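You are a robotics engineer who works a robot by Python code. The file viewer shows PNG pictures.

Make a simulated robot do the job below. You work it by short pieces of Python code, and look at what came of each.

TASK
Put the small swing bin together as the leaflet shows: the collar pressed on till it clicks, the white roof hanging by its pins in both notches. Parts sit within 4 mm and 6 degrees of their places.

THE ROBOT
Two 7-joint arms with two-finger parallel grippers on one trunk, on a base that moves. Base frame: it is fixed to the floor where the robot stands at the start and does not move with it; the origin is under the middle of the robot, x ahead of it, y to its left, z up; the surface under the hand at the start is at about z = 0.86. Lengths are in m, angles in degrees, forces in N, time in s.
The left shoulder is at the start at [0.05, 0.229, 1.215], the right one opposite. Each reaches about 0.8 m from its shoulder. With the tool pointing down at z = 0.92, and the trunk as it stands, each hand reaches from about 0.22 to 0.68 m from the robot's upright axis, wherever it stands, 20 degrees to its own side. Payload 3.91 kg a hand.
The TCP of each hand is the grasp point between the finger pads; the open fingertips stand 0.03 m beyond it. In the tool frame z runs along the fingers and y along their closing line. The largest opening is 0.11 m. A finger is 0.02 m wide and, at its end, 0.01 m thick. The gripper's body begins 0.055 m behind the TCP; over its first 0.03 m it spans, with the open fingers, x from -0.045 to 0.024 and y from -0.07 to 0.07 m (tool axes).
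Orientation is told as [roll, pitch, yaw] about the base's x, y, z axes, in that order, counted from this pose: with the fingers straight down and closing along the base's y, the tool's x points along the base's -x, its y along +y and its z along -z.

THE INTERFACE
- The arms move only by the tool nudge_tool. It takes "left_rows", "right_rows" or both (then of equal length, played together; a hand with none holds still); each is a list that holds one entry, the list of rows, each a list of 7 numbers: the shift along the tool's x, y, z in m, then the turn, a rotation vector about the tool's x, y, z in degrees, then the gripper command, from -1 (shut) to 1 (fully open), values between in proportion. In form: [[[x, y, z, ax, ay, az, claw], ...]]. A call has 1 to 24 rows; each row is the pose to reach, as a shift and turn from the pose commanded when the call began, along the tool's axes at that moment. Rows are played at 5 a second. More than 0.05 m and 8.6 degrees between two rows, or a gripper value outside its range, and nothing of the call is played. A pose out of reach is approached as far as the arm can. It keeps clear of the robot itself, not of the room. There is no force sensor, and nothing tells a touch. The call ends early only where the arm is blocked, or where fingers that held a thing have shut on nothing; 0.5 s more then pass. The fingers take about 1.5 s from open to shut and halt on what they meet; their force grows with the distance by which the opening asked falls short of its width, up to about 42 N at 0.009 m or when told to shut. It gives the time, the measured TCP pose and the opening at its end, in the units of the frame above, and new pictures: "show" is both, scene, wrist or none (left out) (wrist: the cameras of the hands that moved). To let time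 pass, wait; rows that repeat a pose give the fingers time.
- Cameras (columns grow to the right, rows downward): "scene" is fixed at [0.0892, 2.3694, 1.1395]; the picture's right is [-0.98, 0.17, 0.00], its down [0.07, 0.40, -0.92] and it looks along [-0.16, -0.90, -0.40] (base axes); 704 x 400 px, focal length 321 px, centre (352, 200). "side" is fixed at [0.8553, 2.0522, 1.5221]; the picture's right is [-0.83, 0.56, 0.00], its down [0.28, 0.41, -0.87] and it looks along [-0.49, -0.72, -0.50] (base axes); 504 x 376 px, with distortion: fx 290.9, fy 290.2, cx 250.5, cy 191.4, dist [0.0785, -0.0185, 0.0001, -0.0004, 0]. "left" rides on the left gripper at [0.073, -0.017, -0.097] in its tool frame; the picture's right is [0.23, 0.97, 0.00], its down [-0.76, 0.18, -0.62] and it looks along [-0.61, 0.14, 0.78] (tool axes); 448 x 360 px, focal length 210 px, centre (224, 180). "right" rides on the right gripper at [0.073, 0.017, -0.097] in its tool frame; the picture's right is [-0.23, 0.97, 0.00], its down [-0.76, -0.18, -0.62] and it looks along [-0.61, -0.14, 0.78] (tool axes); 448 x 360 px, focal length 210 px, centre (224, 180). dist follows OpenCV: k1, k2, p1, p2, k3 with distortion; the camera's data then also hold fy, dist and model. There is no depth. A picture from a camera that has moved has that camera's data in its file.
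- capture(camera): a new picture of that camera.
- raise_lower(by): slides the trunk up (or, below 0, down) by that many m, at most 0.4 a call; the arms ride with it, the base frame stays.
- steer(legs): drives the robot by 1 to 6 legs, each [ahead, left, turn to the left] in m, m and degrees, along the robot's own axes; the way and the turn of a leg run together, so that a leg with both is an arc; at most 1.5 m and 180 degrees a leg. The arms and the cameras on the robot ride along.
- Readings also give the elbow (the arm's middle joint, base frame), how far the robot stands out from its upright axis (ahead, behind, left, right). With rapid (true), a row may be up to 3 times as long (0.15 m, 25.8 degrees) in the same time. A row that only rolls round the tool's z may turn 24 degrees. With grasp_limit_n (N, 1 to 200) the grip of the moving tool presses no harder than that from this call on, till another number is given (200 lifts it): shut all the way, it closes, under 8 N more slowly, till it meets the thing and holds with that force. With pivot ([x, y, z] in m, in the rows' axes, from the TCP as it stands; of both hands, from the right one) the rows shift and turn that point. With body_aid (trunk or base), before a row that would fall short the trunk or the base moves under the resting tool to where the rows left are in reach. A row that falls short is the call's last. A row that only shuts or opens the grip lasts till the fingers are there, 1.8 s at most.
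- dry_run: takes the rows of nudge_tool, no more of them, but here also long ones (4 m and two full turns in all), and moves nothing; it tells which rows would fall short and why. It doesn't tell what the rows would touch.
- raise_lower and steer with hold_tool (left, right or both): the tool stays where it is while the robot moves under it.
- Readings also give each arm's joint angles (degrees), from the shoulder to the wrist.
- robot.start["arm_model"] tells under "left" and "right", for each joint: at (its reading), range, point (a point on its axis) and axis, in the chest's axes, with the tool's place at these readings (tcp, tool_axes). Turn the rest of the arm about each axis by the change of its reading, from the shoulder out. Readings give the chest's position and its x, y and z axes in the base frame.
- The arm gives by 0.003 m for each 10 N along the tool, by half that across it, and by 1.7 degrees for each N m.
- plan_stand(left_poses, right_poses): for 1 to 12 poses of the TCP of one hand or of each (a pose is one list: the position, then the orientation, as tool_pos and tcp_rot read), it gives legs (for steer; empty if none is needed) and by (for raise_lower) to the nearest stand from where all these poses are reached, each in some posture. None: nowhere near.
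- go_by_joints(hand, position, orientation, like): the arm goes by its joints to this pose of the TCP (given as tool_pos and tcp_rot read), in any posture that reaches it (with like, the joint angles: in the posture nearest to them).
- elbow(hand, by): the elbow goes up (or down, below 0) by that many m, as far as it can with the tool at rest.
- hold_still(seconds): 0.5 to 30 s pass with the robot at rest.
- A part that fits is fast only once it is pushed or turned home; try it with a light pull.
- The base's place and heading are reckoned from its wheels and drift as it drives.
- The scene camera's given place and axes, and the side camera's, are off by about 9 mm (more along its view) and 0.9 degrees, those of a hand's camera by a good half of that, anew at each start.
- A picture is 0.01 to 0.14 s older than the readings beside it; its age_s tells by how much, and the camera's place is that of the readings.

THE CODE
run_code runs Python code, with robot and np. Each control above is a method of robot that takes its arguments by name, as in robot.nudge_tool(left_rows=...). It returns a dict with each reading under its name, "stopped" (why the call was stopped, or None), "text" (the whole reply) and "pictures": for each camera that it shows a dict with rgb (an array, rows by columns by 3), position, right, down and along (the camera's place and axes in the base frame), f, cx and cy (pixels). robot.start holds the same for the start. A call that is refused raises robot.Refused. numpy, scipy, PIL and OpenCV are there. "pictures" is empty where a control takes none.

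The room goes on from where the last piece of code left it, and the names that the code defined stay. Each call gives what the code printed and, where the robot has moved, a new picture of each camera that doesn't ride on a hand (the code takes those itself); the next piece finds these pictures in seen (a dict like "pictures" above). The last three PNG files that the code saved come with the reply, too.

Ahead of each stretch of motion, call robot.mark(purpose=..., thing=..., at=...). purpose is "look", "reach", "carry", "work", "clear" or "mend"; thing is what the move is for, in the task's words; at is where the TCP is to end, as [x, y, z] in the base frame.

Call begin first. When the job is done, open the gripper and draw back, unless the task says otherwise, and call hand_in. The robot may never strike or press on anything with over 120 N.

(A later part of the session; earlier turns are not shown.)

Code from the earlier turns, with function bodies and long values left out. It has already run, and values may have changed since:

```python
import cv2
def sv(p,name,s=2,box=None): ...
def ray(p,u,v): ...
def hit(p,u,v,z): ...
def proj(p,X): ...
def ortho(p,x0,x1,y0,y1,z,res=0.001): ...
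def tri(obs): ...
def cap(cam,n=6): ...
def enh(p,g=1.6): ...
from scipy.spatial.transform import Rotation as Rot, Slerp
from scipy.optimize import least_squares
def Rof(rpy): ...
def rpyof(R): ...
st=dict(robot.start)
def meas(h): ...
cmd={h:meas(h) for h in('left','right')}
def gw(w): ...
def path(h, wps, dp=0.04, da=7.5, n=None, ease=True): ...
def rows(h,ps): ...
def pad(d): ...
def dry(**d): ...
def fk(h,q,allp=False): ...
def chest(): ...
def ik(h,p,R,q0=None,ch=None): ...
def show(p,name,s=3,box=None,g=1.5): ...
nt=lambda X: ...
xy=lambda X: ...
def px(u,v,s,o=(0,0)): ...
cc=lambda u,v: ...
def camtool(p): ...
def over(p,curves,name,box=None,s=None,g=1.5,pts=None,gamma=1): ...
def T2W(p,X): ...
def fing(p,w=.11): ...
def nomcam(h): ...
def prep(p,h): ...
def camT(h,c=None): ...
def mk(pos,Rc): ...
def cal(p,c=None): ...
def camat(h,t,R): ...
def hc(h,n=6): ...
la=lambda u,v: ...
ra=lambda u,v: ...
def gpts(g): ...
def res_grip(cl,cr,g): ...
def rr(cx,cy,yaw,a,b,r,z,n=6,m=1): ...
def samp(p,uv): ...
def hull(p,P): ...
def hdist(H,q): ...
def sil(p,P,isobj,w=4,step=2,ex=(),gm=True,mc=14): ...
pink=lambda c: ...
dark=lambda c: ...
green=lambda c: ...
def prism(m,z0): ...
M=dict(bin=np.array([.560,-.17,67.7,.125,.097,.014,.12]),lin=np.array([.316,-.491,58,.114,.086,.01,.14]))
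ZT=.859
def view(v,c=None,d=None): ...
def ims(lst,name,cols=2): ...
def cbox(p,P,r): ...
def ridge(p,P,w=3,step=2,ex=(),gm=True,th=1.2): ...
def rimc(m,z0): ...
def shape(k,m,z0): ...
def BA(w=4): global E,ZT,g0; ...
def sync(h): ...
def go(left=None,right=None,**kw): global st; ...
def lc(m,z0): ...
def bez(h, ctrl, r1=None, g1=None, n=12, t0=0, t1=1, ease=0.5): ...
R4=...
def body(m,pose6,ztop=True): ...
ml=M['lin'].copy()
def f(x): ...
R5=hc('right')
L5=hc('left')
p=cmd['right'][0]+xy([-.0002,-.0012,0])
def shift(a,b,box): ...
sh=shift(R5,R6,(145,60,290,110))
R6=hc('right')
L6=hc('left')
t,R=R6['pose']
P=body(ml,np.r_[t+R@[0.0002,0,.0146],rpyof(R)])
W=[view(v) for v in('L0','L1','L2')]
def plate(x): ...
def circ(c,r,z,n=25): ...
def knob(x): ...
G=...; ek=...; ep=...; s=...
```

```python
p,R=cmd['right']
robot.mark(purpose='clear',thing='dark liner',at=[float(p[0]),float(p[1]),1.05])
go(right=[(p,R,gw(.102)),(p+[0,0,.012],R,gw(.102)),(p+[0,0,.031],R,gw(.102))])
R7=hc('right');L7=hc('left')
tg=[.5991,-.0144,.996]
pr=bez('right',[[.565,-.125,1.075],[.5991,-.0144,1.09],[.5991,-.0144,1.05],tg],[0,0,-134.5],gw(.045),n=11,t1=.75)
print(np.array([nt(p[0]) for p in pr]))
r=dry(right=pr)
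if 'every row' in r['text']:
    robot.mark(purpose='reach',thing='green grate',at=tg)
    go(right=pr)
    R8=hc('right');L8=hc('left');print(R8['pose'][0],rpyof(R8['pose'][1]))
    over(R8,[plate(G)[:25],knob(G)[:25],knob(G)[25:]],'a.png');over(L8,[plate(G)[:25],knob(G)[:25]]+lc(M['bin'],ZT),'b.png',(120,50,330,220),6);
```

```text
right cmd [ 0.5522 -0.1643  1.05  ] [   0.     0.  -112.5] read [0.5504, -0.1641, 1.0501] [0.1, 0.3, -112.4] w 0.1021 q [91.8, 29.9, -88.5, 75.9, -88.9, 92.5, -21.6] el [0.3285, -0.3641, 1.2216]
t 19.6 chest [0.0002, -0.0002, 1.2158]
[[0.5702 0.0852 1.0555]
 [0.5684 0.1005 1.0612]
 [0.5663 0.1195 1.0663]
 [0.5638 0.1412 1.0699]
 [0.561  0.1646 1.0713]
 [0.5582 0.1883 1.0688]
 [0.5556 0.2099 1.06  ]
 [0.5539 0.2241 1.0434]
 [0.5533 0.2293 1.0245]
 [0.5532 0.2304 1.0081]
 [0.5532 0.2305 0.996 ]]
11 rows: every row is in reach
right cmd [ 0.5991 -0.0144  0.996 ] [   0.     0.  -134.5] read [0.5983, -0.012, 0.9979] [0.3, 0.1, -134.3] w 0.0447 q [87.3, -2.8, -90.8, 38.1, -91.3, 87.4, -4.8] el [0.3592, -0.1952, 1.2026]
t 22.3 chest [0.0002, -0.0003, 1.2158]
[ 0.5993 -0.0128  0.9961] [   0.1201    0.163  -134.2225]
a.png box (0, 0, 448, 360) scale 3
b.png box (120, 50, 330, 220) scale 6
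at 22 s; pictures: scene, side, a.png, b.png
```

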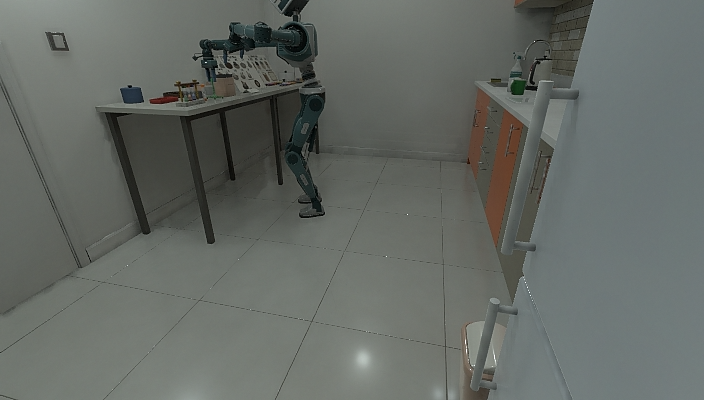

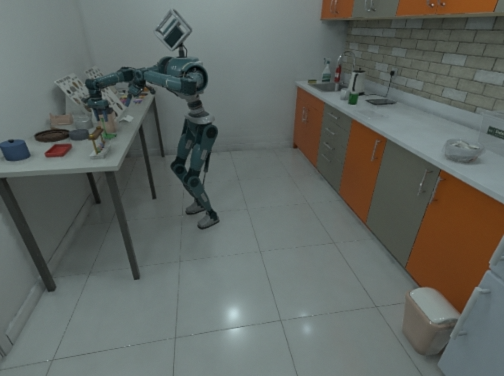

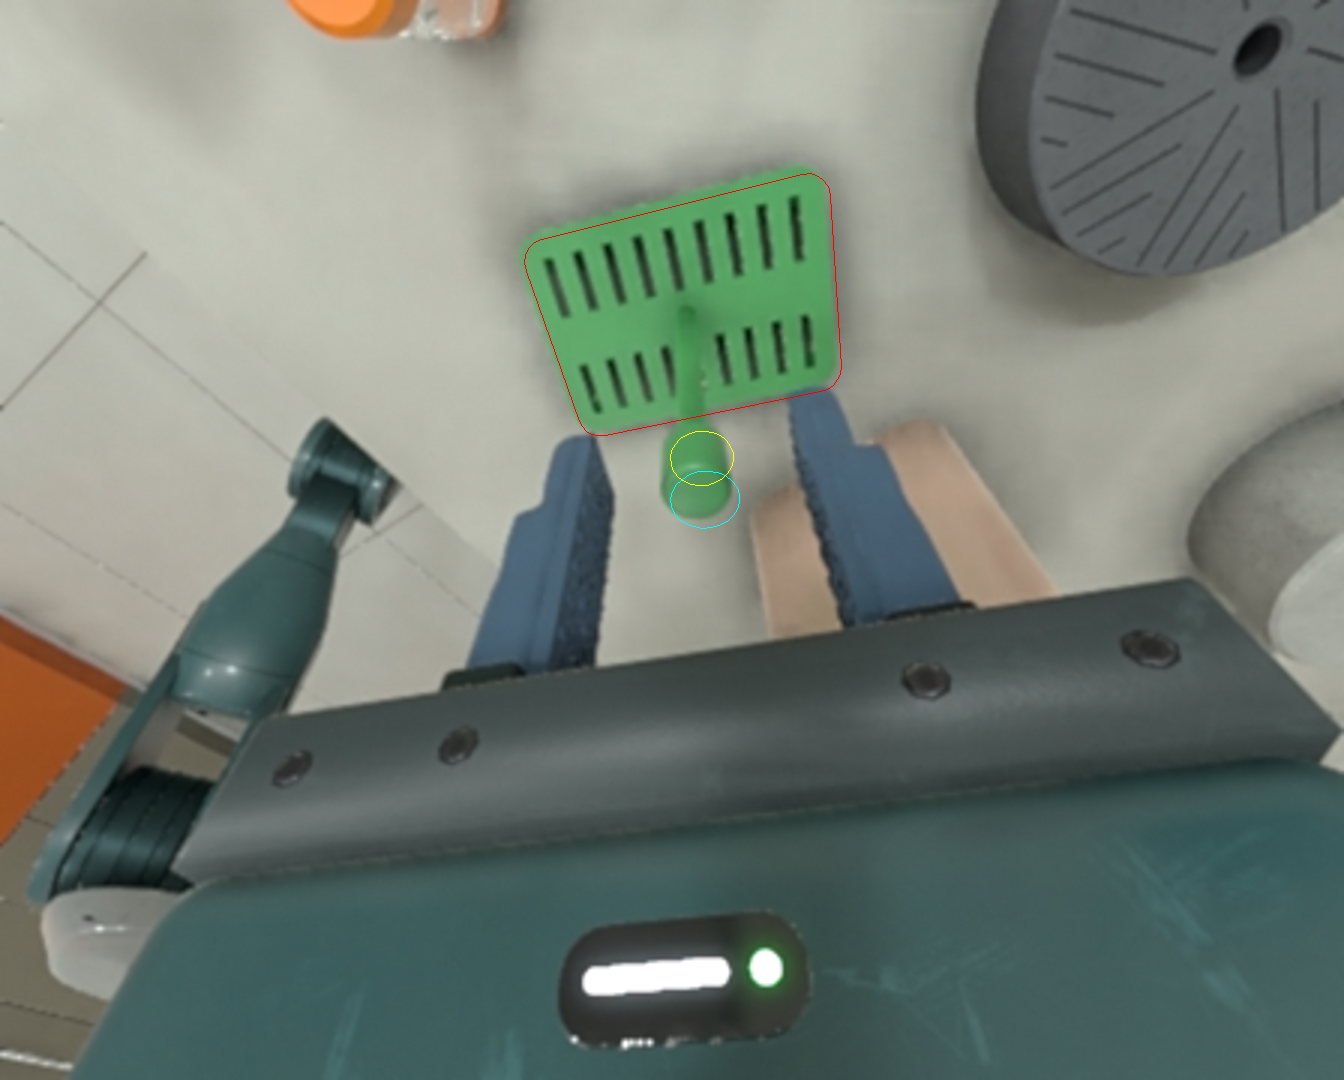

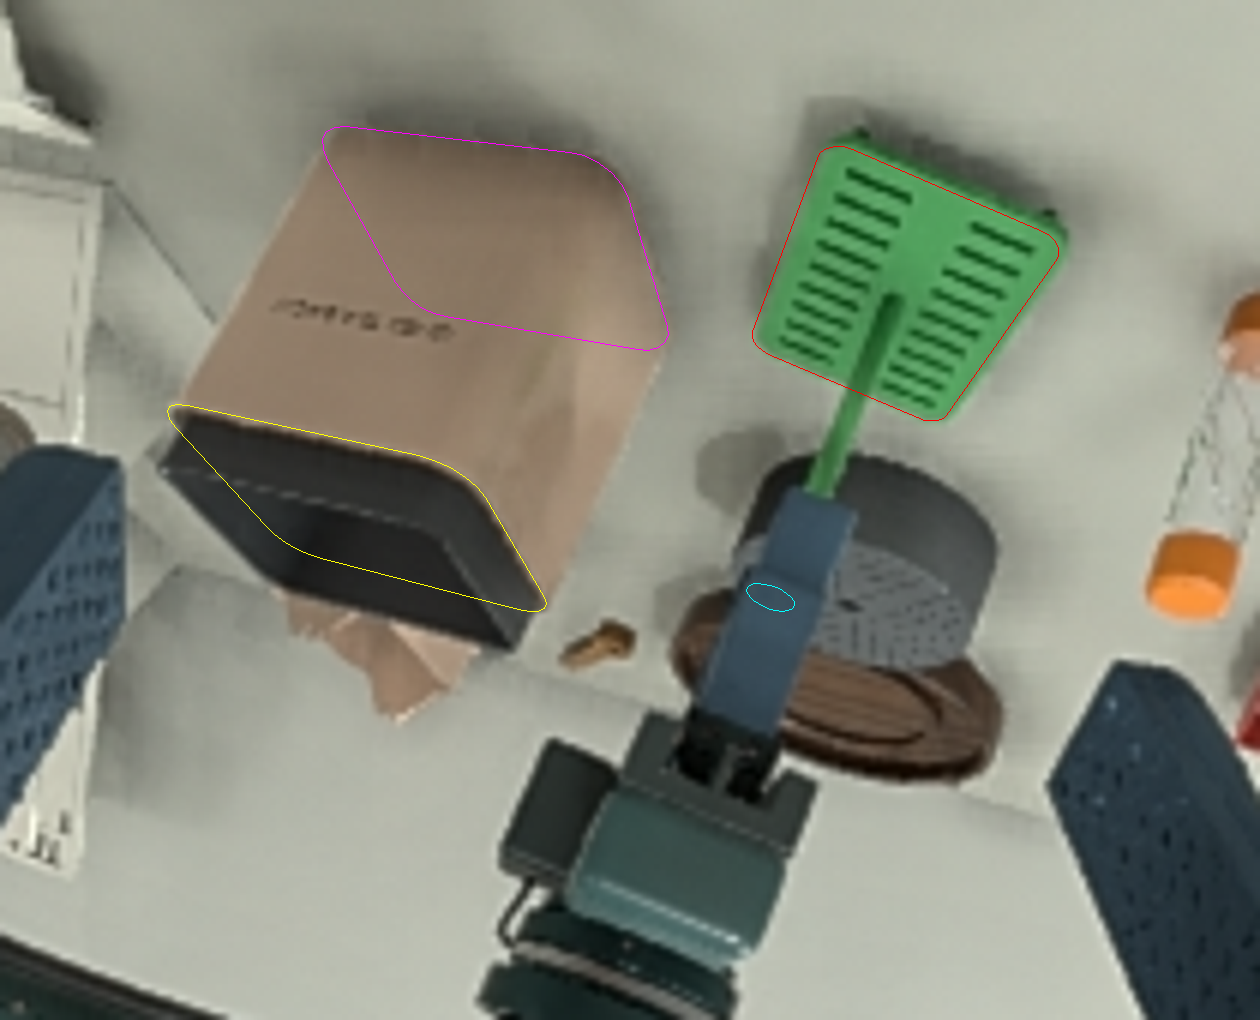

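```python
p,R=cmd['right']
robot.mark(purpose='reach',thing='green grate',at=[float(a) for a in p])
go(right=[(p,R,-1.)],grasp_limit_n=25)
R9=hc('right',3)
tg=[.5532,-.1645,1.149]
pr=bez('right',[[.5991,-.0144,1.12],[.5991,-.0144,1.17],[.5991,-.0144,1.175],[.57,-.11,1.155],tg],[0,0,-202.5],n=15,t0=.2,t1=.95)
print(np.array([nt(p[0]) for p in pr]))
r=dry(right=pr)
if 'every row' in r['text'] and .011<st['right_gripper_width']<.017:
    robot.mark(purpose='carry',thing='green grate',at=tg)
    go(right=pr)
    R10=hc('right');L10=hc('left');print(R10['pose'][0],rpyof(R10['pose'][1]))
    G2=G.copy();G2[:3]=[.5529,-.1631,67.5];G2[[6,8,9]]+=tg[2]-.996
    ltop=[rr(.5529,-.1631,67.5,.1152,.0875,.012,1.0038),rr(.5529,-.1631,67.5,.109,.0815,.009,1.0038)]
    over(R10,[plate(G2)[:25]]+ltop,'a.png',(140,20,320,190));over(L10,[plate(G2)[:25]]+ltop,'b.png',(110,90,240,210));
```

```text
right cmd [ 0.5991 -0.0144  0.996 ] [   0.     0.  -134.5] read [0.5981, -0.0118, 0.9977] [0.1, 0.3, -134.3] w 0.0147 q [87.3, -2.5, -90.8, 38.6, -91.3, 87.2, -4.6] el [0.3564, -0.2, 1.1989]
t 23.6 chest [0.0002, -0.0002, 1.2158]
[[0.5532 0.2305 1.008 ]
 [0.5532 0.2305 1.0236]
 [0.5532 0.2305 1.0421]
 [0.5532 0.2304 1.063 ]
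 [0.5532 0.23   1.0858]
 [0.5534 0.2288 1.11  ]
 [0.5539 0.2248 1.1346]
 [0.5556 0.2109 1.1549]
 [0.5585 0.1871 1.1611]
 [0.5615 0.1632 1.1604]
 [0.5642 0.1407 1.1579]
 [0.5668 0.1201 1.155 ]
 [0.569  0.1019 1.1524]
 [0.5708 0.0866 1.1504]
 [0.5723 0.0747 1.149 ]]
15 rows: every row is in reach
right cmd [ 0.5532 -0.1645  1.149 ] [  0.    0.  157.5] read [0.5539, -0.1656, 1.15] [0.2, 0.1, 157.6] w 0.0147 q [102.6, 27.3, -87.8, 69.8, -82.2, 101.4, 65.9] el [0.3302, -0.3516, 1.2778]
t 27.0 chest [0.0002, -0.0004, 1.2154]
[ 0.5545 -0.1657  1.1496] [  0.1162   0.1639 157.5854]
a.png box (140, 20, 320, 190) scale 6
b.png box (110, 90, 240, 210) scale 9
at 27 s; pictures: scene, side, a.png, b.png
```

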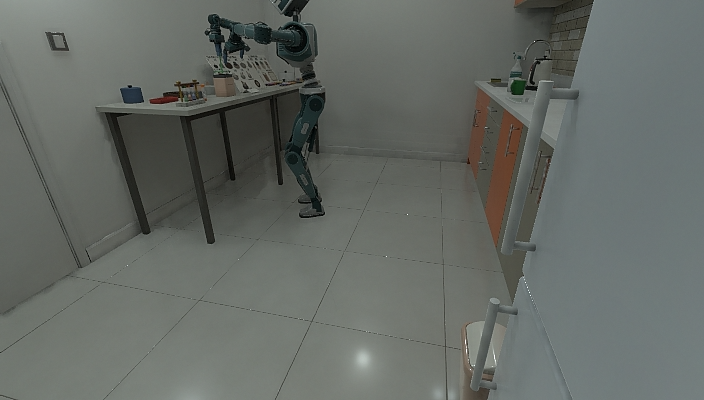

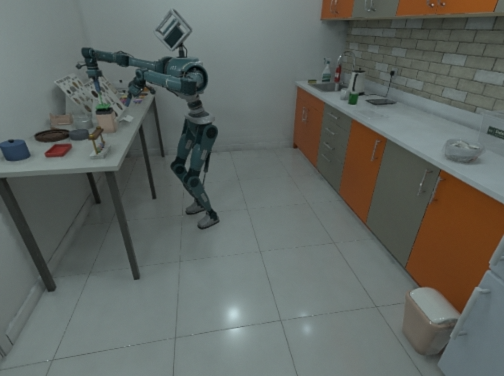

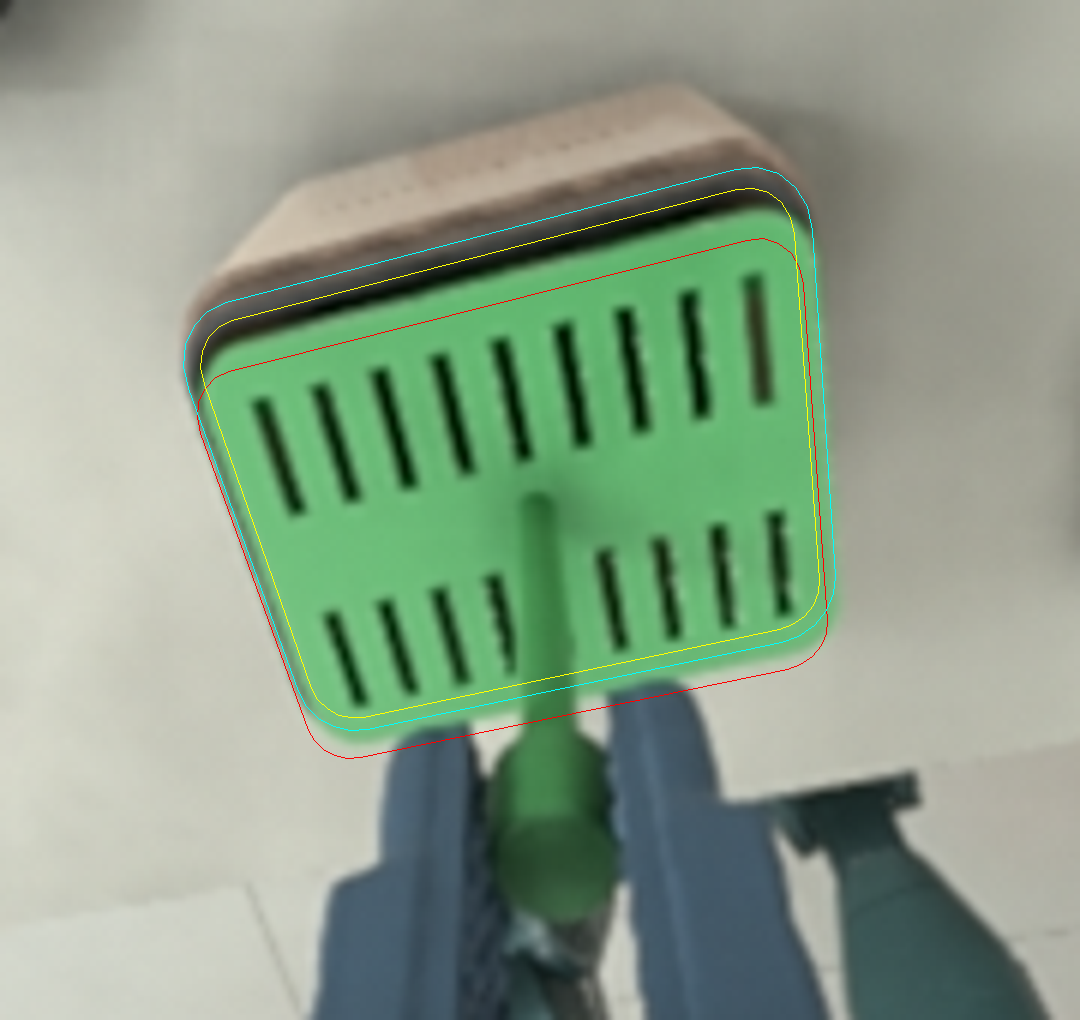

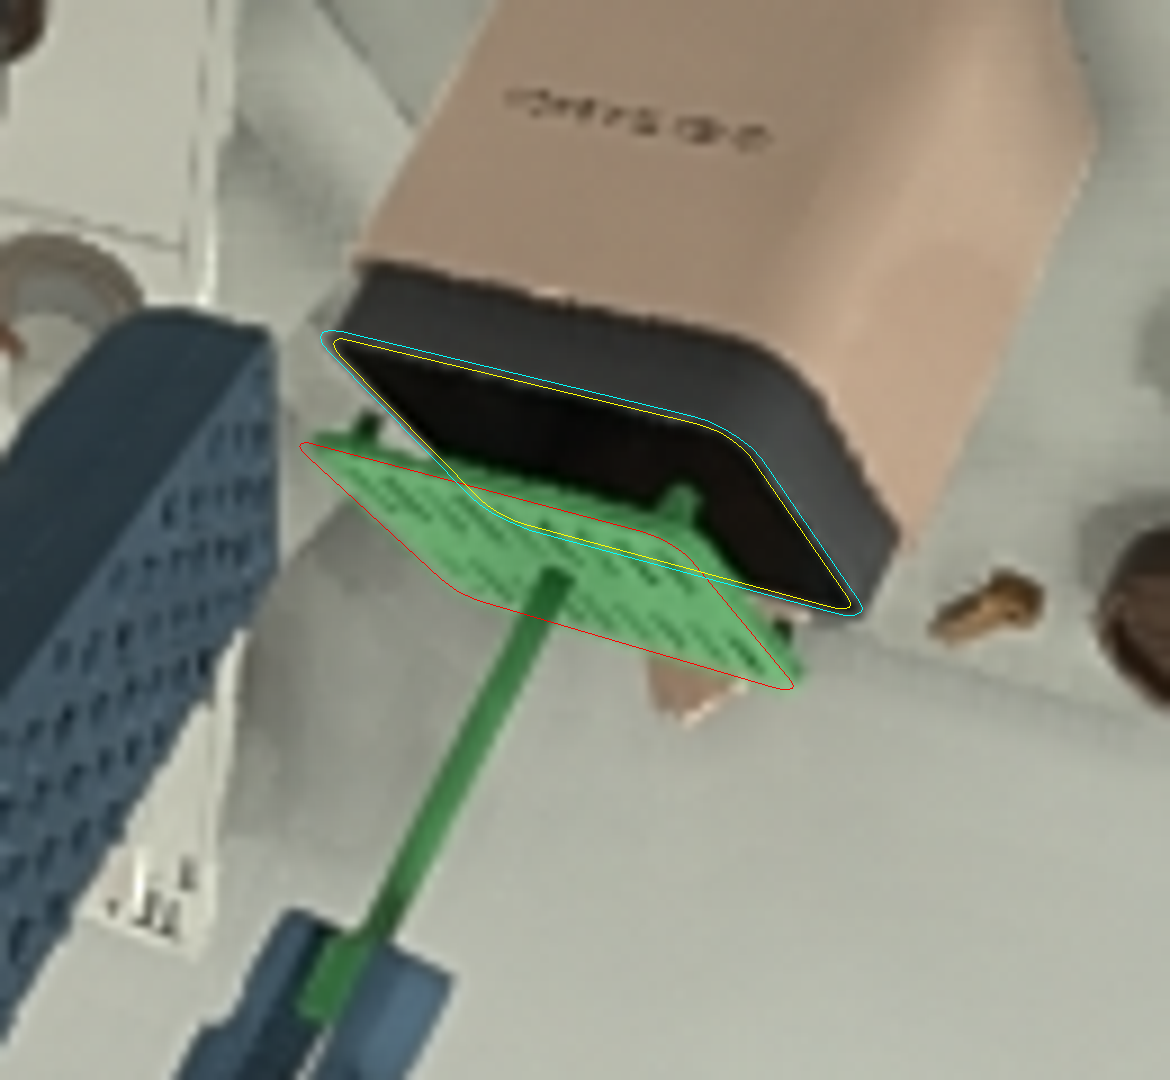

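```python
x=G2[[0,1,2,6]].copy()
def pl2(x): g=G2.copy();g[[0,1,2,6]]=x;return plate(g)
for w in(6,3):
    ep=[sil(p,pl2(x),green,w=w) for p in(R10,L10)]
    x=least_squares(lambda x:np.concatenate([hdist(hull(p,pl2(x)),e) for p,e in zip((R10,L10),ep)]+[[(x[3]-G2[6])/.0005]]),x,x_scale='jac',loss='soft_l1',f_scale=.4).x
off=np.r_[x[:2]-[.5524,-.1630],0];print(x,nt(off)*1e3,[len(e) for e in ep])
if np.linalg.norm(off)<.006 and abs(x[2]-67.5)<2:
    p=cmd['right'][0]-off;R=Rof([0,0,157.5+67.5-x[2]])
    robot.mark(purpose='carry',thing='green grate',at=[float(p[0]),float(p[1]),1.003])
    go(right=[(np.r_[p[:2],z],R,-1.) for z in(1.146,1.141,1.133,1.124,1.112)])
    R11=hc('right',3);L11=hc('left',3);print(R11['pose'][0],rpyof(R11['pose'][1]),shift(R10,R11,(195,85,265,125)))
    over(R11,ltop,'a.png',(140,20,320,190),5);over(L11,ltop,'b.png',(110,90,240,210),6);
```

```text
[ 0.5552 -0.1657 67.4176  1.0283] [ 3.6135 -1.3117  0.    ] [120, 37]
right cmd [ 0.5504 -0.1618  1.112 ] [  0.       0.     157.5824] read [0.5501, -0.163, 1.1133] [-0.4, 0.1, 157.7] w 0.0147 q [99.2, 29.0, -88.6, 74.2, -83.8, 97.4, 68.0] el [0.3276, -0.3602, 1.2592]
t 28.3 chest [0.0003, -0.0005, 1.2154]
[ 0.5486 -0.1627  1.1131] [ -0.3994   0.1134 157.6096] (np.int64(0), np.int64(0), 0.9910604953765869)
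a.png box (140, 20, 320, 190) scale 5
b.png box (110, 90, 240, 210) scale 6
at 28 s; pictures: scene, side, a.png, b.png
```

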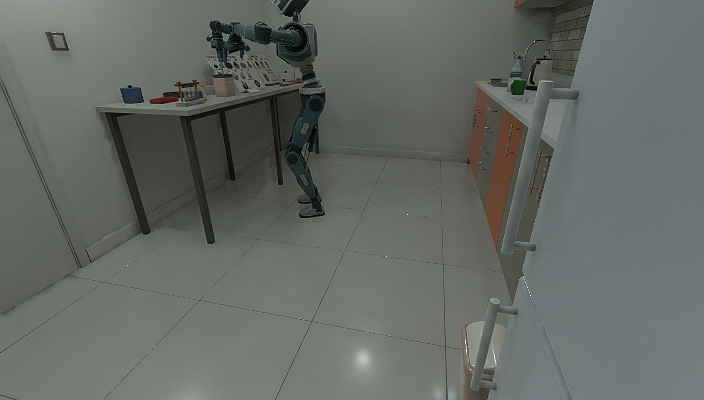

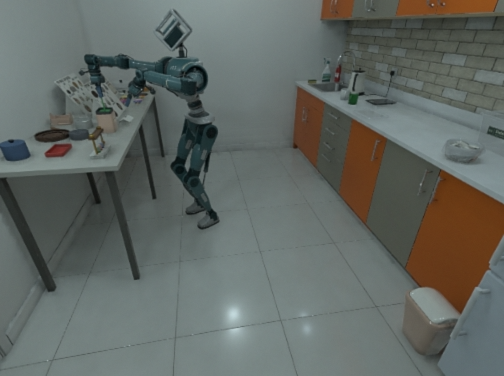

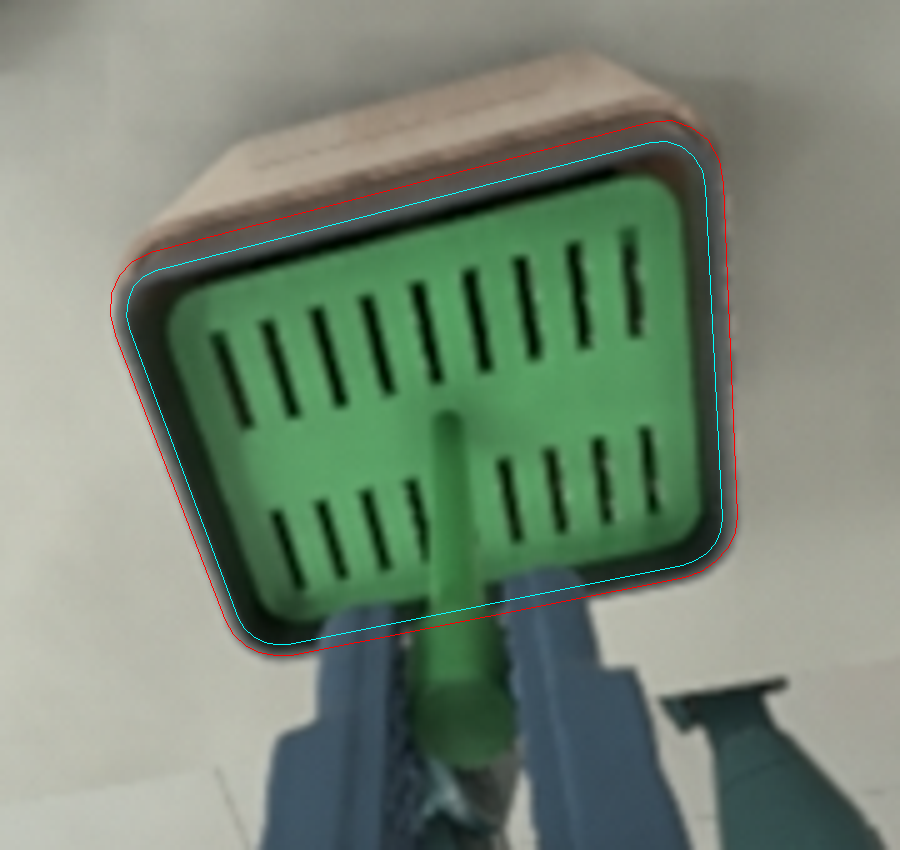

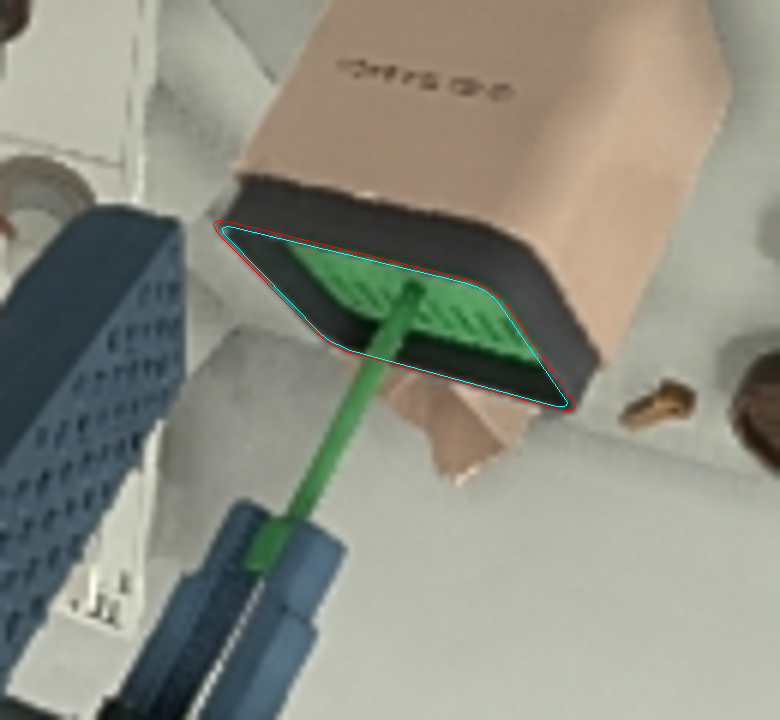

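```python
p=cmd['right'][0]+xy([.0005,0,0])
go(right=bez('right',[np.r_[p[:2],1.0015]],n=9,ease=.8))
R12=hc('right');L12=hc('left',3);print(R12['pose'][0],rpyof(R12['pose'][1]),shift(R11,R12,(222,148,246,176)))
over(R12,ltop,'a.png',(100,20,360,230),5,gamma=.7);
```

```text
right cmd [ 0.5509 -0.162   1.0015] [  0.       0.     157.5824] read [0.551, -0.1637, 1.0046] [-0.4, 0.3, 157.7] w 0.0147 q [89.0, 29.9, -92.2, 75.8, -90.2, 86.8, 68.2] el [0.3294, -0.3658, 1.2113]
t 30.4 chest [-0.0011, 0.0, 1.216]
[ 0.5511 -0.1629  1.004 ] [ -0.3401   0.1532 157.6833] (np.int64(0), np.int64(-3), 0.5339341163635254)
a.png box (100, 20, 360, 230) scale 5
at 30 s; pictures: scene, side, a.png
```

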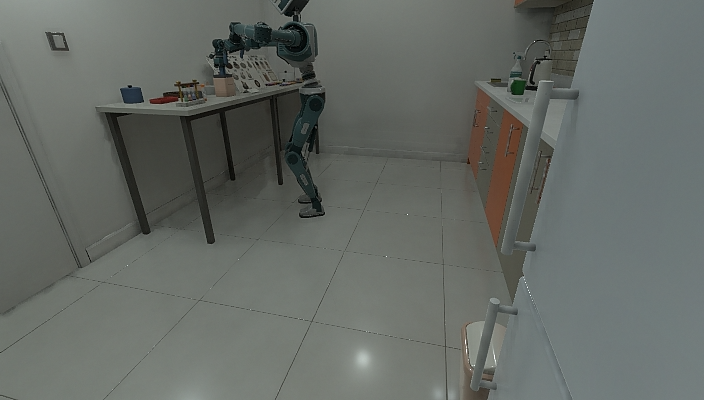

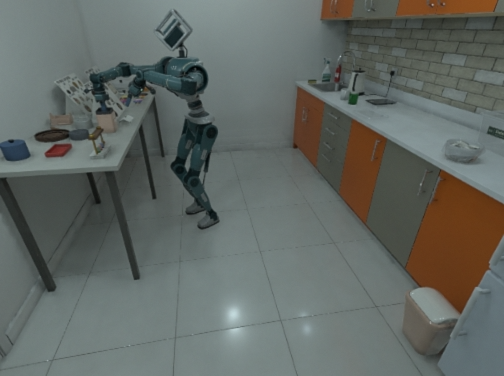

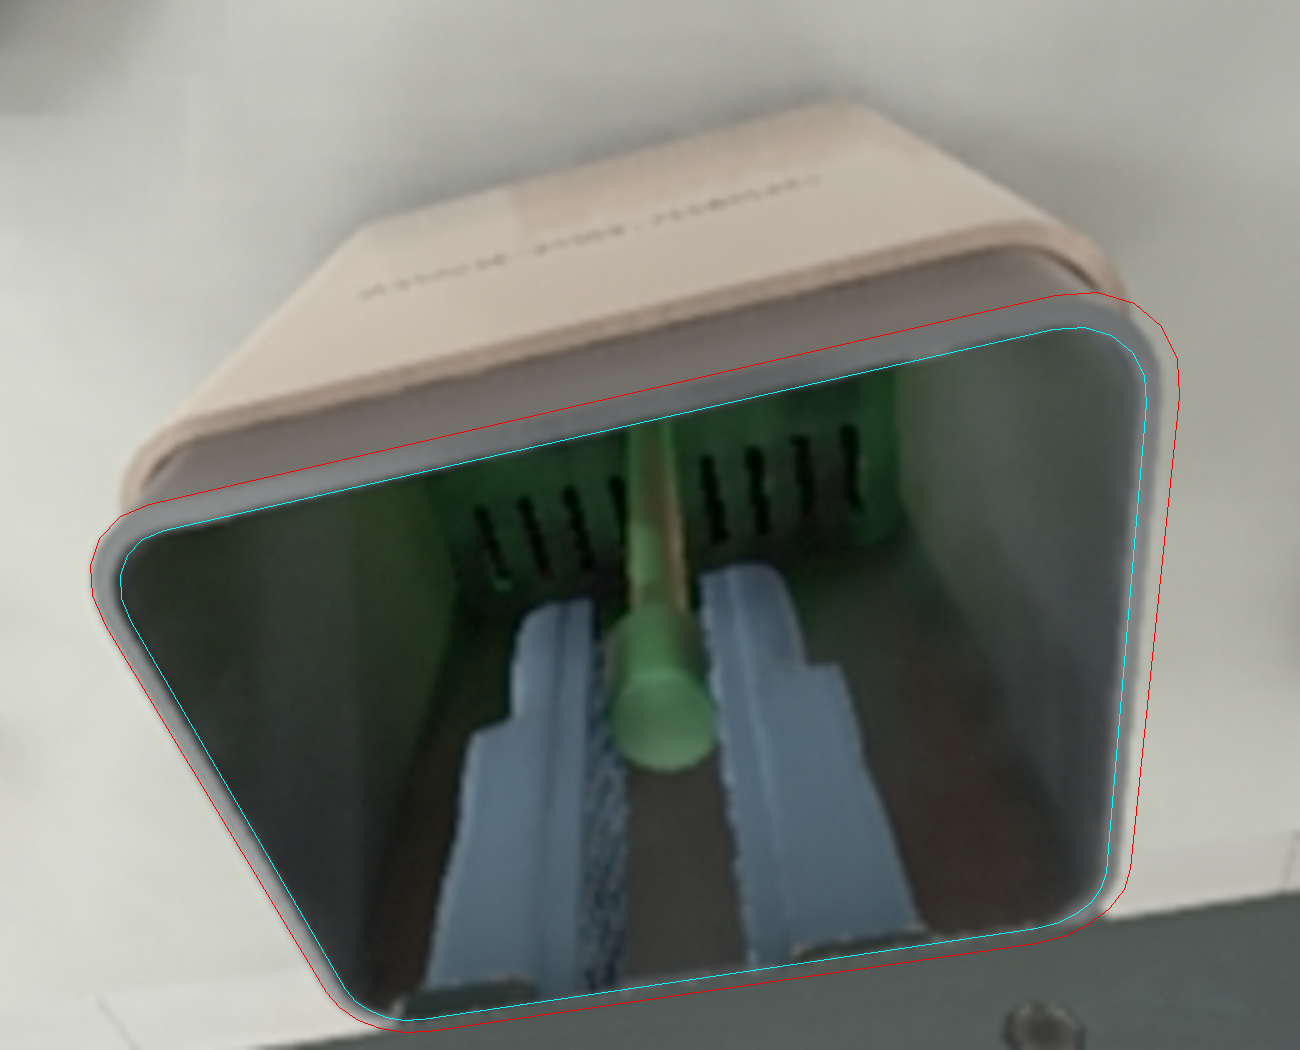

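```python
W0,W1,W2=view('L0'),view('L1'),view('L2')
print('far notch',tri([(W1,*cc(700,135)),(W2,*px(559,509,3))]))
X,e=tri([(W1,*cc(868,295)),(R4,*px(1222,506,3))]);print('near notch',X,nt(X),e)
def colm(c,z0=None):
    x,y,yaw,a1,b1,h1,a2,b2,h2,h3=c; z0=ZT if z0 is None else z0
    Rz=Rot.from_euler('z',yaw,degrees=True)
    gb=[Rz.apply([[s*(a2/2-.0015),yy,zz] for yy,zz in((-b2/2+.015,h2),(-.006,h3),(-.003,h3),(-.003,h3-.01),(.003,h3-.01),(.003,h3),(.006,h3),(b2/2-.015,h2))])+[x,y,z0] for s in(-1,1)]
    return [rr(x,y,yaw,a1,b1,.02,z0),rr(x,y,yaw,a1,b1,.02,z0+h1),rr(x,y,yaw,a2,b2,.017,z0+h2)]+gb
C=np.array([*xy([.917,-.130,0])[:2],-21,.132,.104,.012,.124,.097,.046,.073])
ims([over(p,colm(C),'/tmp/t.jpg',cbox(p,colm(C)[2],r),sc_) for p,r,sc_ in((W1,28,12),(W2,28,12),(R4,56,6),(W0,42,8))],'a.png')
ims([over(p,[],'/tmp/t.jpg',cbox(p,colm(C)[2],r),sc_) for p,r,sc_ in((W1,28,12),(W2,28,12),(R4,56,6),(R7,56,6))],'b.png')
print('leaf TL',tri([(W1,*px(445,611,3)),(W2,*px(401,587,3))]),nt(tri([(W1,*px(445,611,3)),(W2,*px(401,587,3))])[0]))
print('stone hole',nt(tri([(W1,*px(666,401,3)),(R4,*px(1094,293,3)),(R6,*px(1278,407,3))])[0]))
```

```text
far notch (array([ 0.8766, -0.5503,  0.9235]), [0.0022629076062107623, 0.0022629076062105243])
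near notch [ 0.7389 -0.484   0.9351] [ 0.8718 -0.1416  0.9351] [0.002990295648140342, 0.002990295648140326]
/tmp/t.jpg box (167, 132, 223, 188) scale 12
/tmp/t.jpg box (153, 129, 209, 185) scale 12
/tmp/t.jpg box (373, 96, 485, 208) scale 6
/tmp/t.jpg box (-67, 153, 17, 237) scale 8
/tmp/t.jpg box (167, 132, 223, 188) scale 12
/tmp/t.jpg box (153, 129, 209, 185) scale 12
/tmp/t.jpg box (373, 96, 485, 208) scale 6
/tmp/t.jpg box (424, 129, 536, 241) scale 6
leaf TL (array([ 0.628 , -0.4039,  1.1249]), [0.013535808963828787, 0.01353580896382869]) [ 0.738  -0.1136  1.1249]
stone hole [0.7739 0.0079 0.9167]
at 30 s; pictures: a.png, b.png
```

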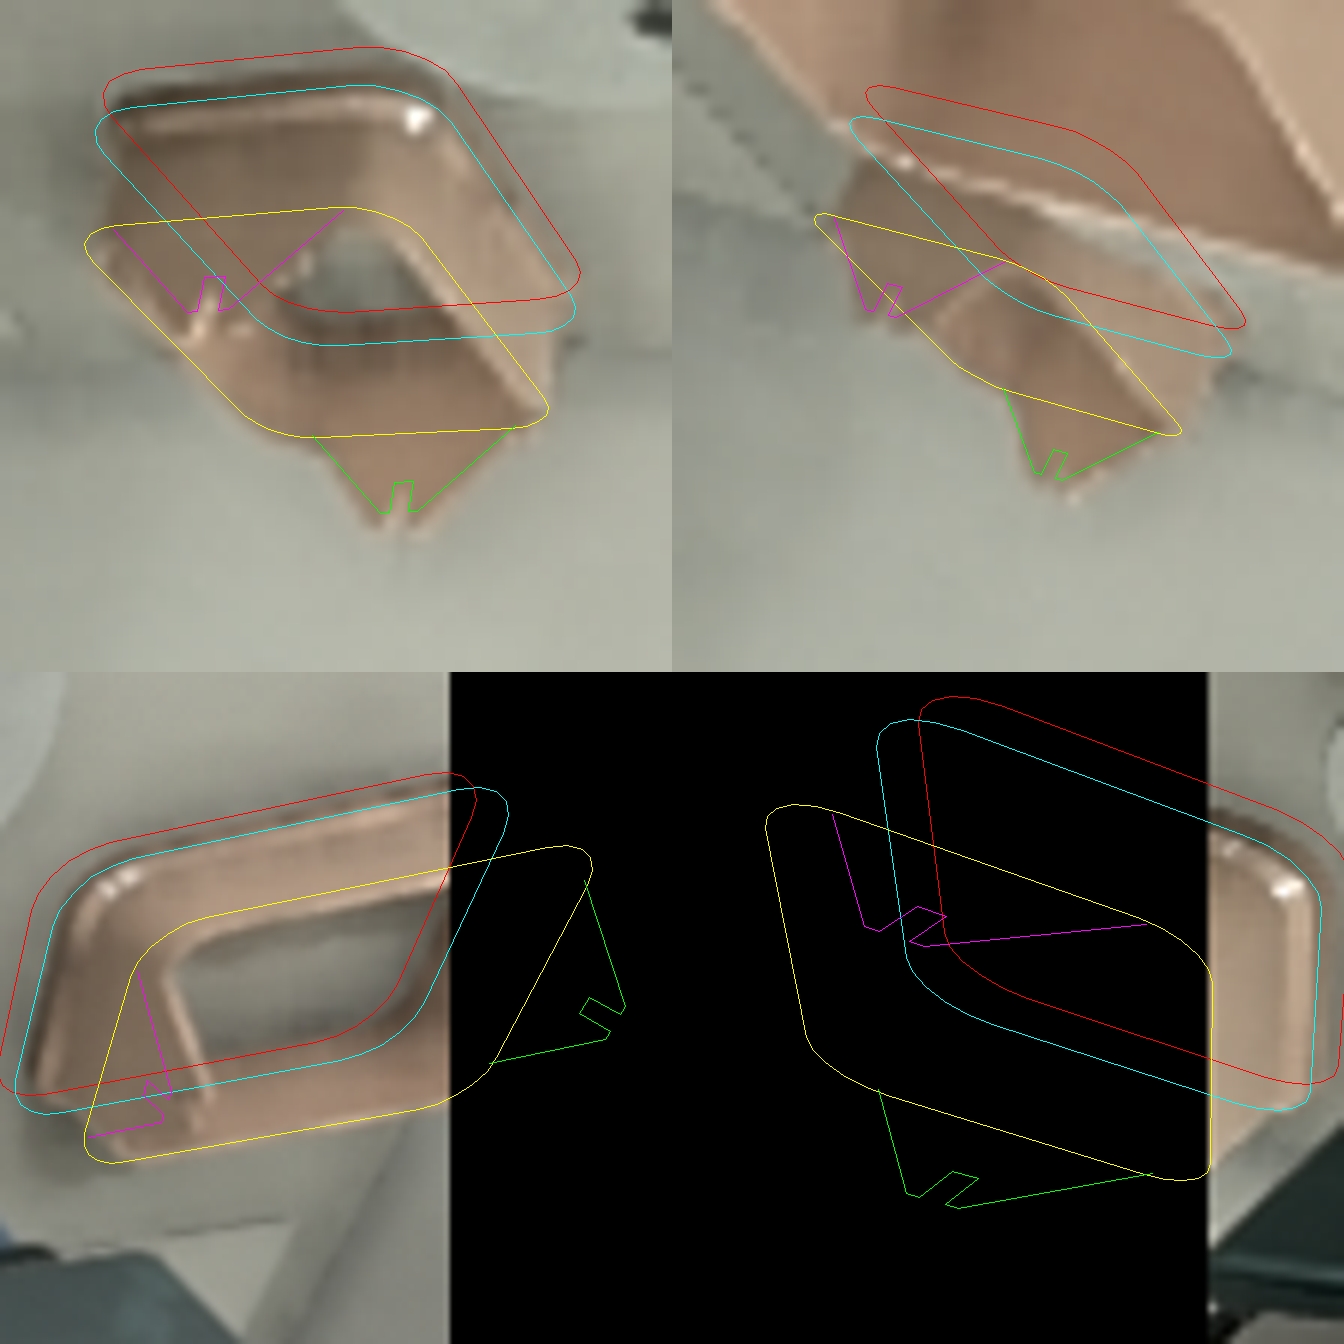

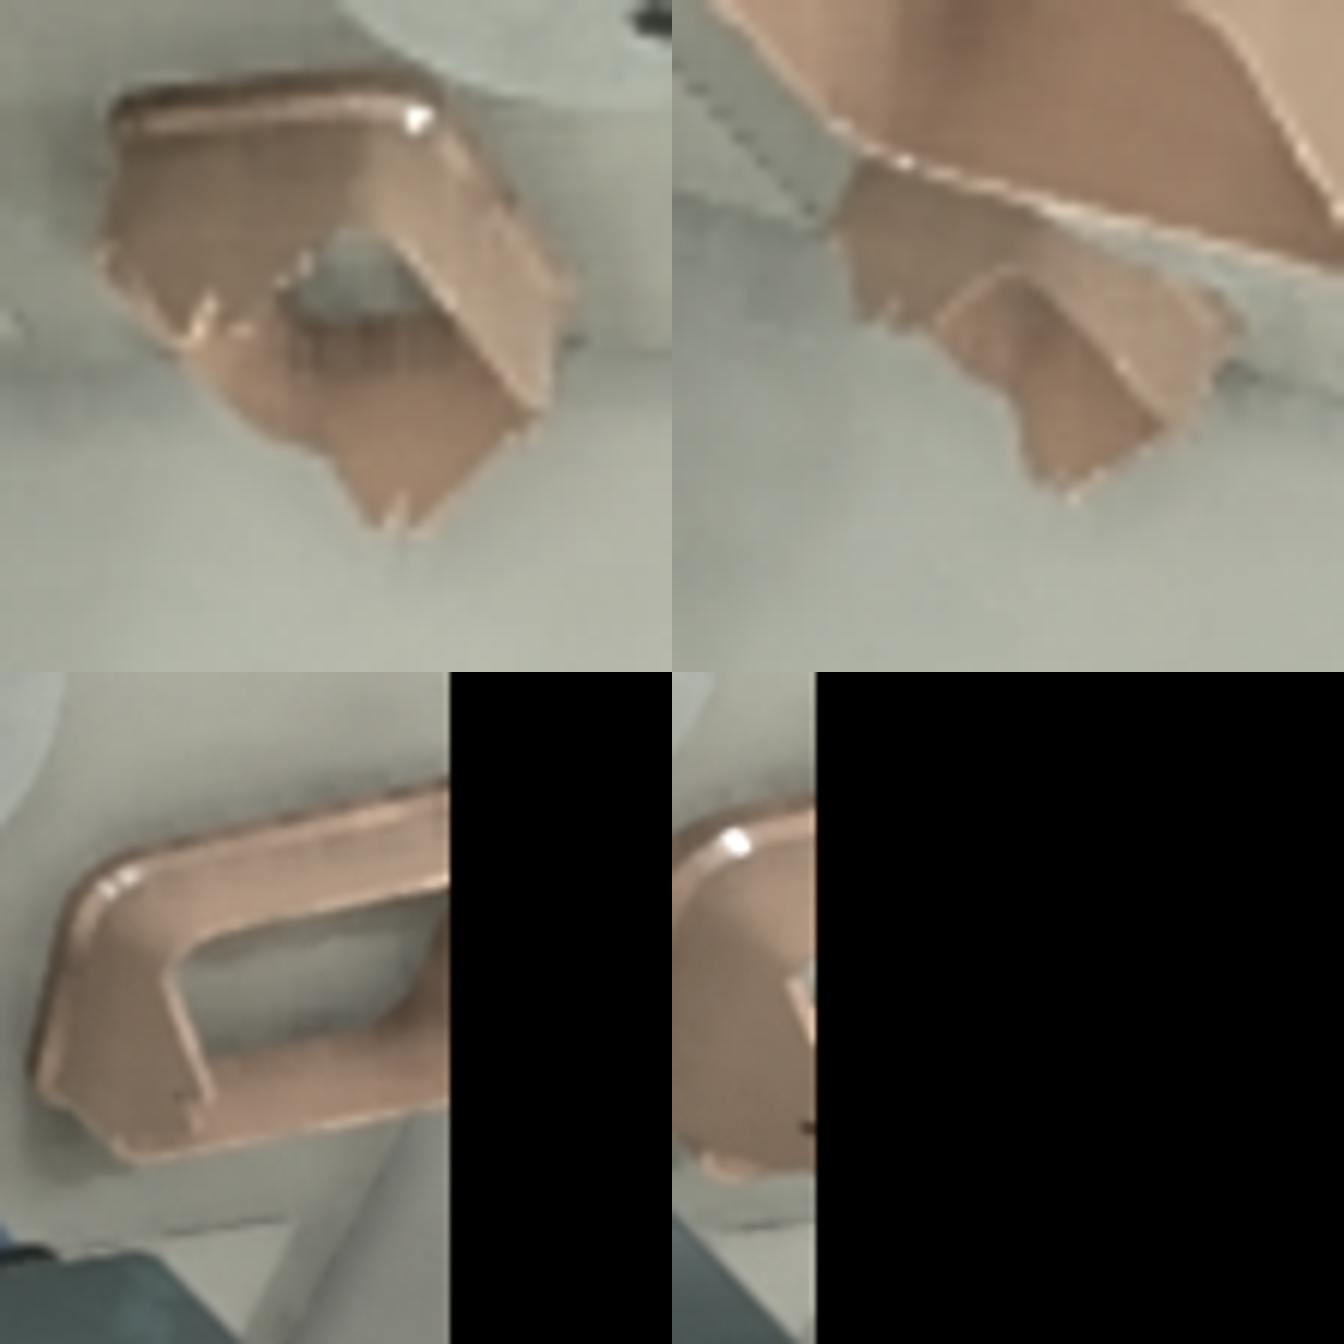

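```python
o,d=ray(W1,*px(445,611,3));o,d=nt(o),nt(d);TL=o+d*(-.120-o[1])/d[1];print('TL',TL,'BL',nt([.4751,-.3425,.8627]))
print('backTL',nt(tri([(W1,*px(440,670,3)),(W2,*px(401,587,3))])[0]))
print('edge',nt(hit(W2,*px(400,18,3),ZT)),nt(hit(W2,*px(1200,22,3),ZT)),nt(hit(R4,*px(282,0,3),ZT)),nt(hit(R4,*px(400,260,3),ZT)))
bx=lambda z:np.array([[-.12,-.18,z],[.06,-.18,z],[.06,.18,z],[-.12,.18,z],[-.12,-.18,z]])
S2=cap('side',6);C2=cap('scene',6)
ims([over(R4,[bx(.86),bx(.80)],'/tmp/t.jpg',(0,20,130,280),4,g=2),over(S2,[bx(.86),bx(.80)],'/tmp/t.jpg',(165,90,230,220),8,g=2),over(C2,[bx(.86),bx(.80)],'/tmp/t.jpg',(275,60,340,190),8,g=2)],'a.png',3)
def seg(a,b,n=30): return np.linspace(a,b,n)
LE=np.r_[seg([.573,-.12,.863],TL),seg(TL,TL-[0,.41,0],60)]
def stand(n0,t0,hd,dz=0): return (xy([n0,t0,1.215+dz]),Rot.from_euler('z',-24+hd,degrees=True).as_matrix())
def clear(h,q,ch):
    a,b,pts=fk(h,q,True); P=[nt(ch[0]+ch[1]@p) for p in(pts[1],pts[3],pts[5],a)]
    return [round(float(np.linalg.norm(seg(P[i],P[i+1])[:,None]-LE[None],axis=2).min()),3) for i in range(3)],P[1].round(3),P[0].round(3)
for hd,n0 in((-20,.245),(-35,.215),(-50,.19)):
  for ts in(.10,.16,.22):
    t0=ts-(.05*np.sin(np.radians(hd))+.229*np.cos(np.radians(hd)))
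    for tilt in(20,30):
      ch=stand(n0,t0,hd); R=Rof([0,-tilt,-20]); tip=xy([.925,-.138,ZT+.022]); p=tip-.03*R[:,2]
      o=ik('left',p,R,[80,10,-88,50,-90,70,-70],ch); print(hd,n0,round(t0,3),tilt,o,clear('left',o[0],ch))
```

```text
TL [ 0.7245 -0.12    1.1235] BL [ 0.5733 -0.1196  0.8627]
backTL [ 0.9847 -0.2998  1.1178]
edge [0.3988 0.0038 0.8637] [0.3952 0.3703 0.8637] [0.4035 0.2025 0.8637] [0.4043 0.0853 0.8637]
/tmp/t.jpg box (0, 20, 130, 280) scale 4
/tmp/t.jpg box (165, 90, 230, 220) scale 8
/tmp/t.jpg box (275, 60, 340, 190) scale 8
-20 0.245 -0.098 20 (array([  84.,   21., -104.,   59., -106.,   65., -112.]), 0.0, 0.0) ([0.219, 0.084, 0.126], array([0.679, 0.087, 1.179]), array([0.37 , 0.1  , 1.215]))
-20 0.245 -0.098 30 (array([  85.,   23., -109.,   68., -118.,   61.,  -97.]), 0.0, 0.0) ([0.23, 0.069, 0.103], array([0.679, 0.098, 1.183]), array([0.37 , 0.1  , 1.215]))
-20 0.245 -0.038 20 (array([  82.,    9., -103.,   44., -104.,   66., -114.]), 0.0, 0.0) ([0.215, 0.083, 0.129], array([0.667, 0.083, 1.167]), array([0.37 , 0.16 , 1.215]))
-20 0.245 -0.038 30 (array([  84.,   12., -109.,   56., -115.,   62.,  -99.]), 0.0, 0.0) ([0.231, 0.069, 0.102], array([0.672, 0.099, 1.176]), array([0.37 , 0.16 , 1.215]))
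-20 0.245 0.022 20 (array([  79.,  -13.,  -99.,    8., -101.,   64., -130.]), 1.4, 0.5) ([0.192, 0.057, 0.126], array([0.614, 0.037, 1.155]), array([0.37 , 0.22 , 1.215]))
-20 0.245 0.022 30 (array([  81.,   -2., -108.,   36., -111.,   61., -106.]), 0.0, 0.0) ([0.225, 0.064, 0.104], array([0.646, 0.088, 1.161]), array([0.37 , 0.22 , 1.215]))
-35 0.215 -0.059 20 (array([  83.,   38., -103.,   65., -107.,   65., -107.]), 0.0, 0.0) ([0.227, 0.091, 0.127], array([0.696, 0.098, 1.179]), array([0.387, 0.1  , 1.215]))
-35 0.215 -0.059 30 (array([  85.,   40., -108.,   74., -120.,   63.,  -93.]), 0.0, 0.0) ([0.239, 0.074, 0.101], array([0.697, 0.109, 1.187]), array([0.387, 0.1  , 1.215]))
-35 0.215 0.001 20 (array([  83.,   27., -102.,   52., -105.,   66., -109.]), 0.0, 0.0) ([0.228, 0.093, 0.129], array([0.689, 0.099, 1.176]), array([0.387, 0.16 , 1.215]))
-35 0.215 0.001 30 (array([  84.,   29., -109.,   62., -116.,   63.,  -95.]), 0.0, 0.0) ([0.239, 0.078, 0.106], array([0.692, 0.11 , 1.179]), array([0.387, 0.16 , 1.215]))
-35 0.215 0.061 20 (array([  81.,   11., -101.,   29., -102.,   66., -117.]), 0.0, 0.0) ([0.213, 0.08, 0.129], array([0.659, 0.078, 1.163]), array([0.387, 0.22 , 1.215]))
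-35 0.215 0.061 30 (array([  83.,   16., -108.,   44., -112.,   63., -100.]), 0.0, 0.0) ([0.234, 0.075, 0.106], array([0.672, 0.103, 1.172]), array([0.387, 0.22 , 1.215]))
-50 0.19 -0.009 20 (array([  82.,   54., -101.,   68., -108.,   66., -105.]), 0.0, 0.0) ([0.233, 0.096, 0.129], array([0.707, 0.104, 1.184]), array([0.398, 0.1  , 1.215]))
-50 0.19 -0.009 30 (array([  83.,   56., -105.,   76., -121.,   64.,  -91.]), 0.0, 0.0) ([0.244, 0.081, 0.105], array([0.707, 0.115, 1.187]), array([0.398, 0.1  , 1.215]))
-50 0.19 0.051 20 (array([  82.,   43., -101.,   56., -105.,   66., -106.]), 0.0, 0.0) ([0.233, 0.096, 0.129], array([0.701, 0.105, 1.178]), array([0.398, 0.16 , 1.215]))
-50 0.19 0.051 30 (array([  84.,   44., -107.,   65., -117.,   64.,  -92.]), 0.0, 0.0) ([0.239, 0.074, 0.1], array([0.703, 0.11 , 1.184]), array([0.398, 0.16 , 1.215]))
-50 0.19 0.111 20 (array([  81.,   28., -100.,   36., -102.,   66., -112.]), 0.0, 0.0) ([0.219, 0.083, 0.126], array([0.675, 0.089, 1.167]), array([0.398, 0.22 , 1.215]))
-50 0.19 0.111 30 (array([  83.,   32., -107.,   49., -112.,   63.,  -97.]), 0.0, 0.0) ([0.237, 0.074, 0.103], array([0.685, 0.108, 1.176]), array([0.398, 0.22 , 1.215]))
at 30 s; pictures: a.png
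```

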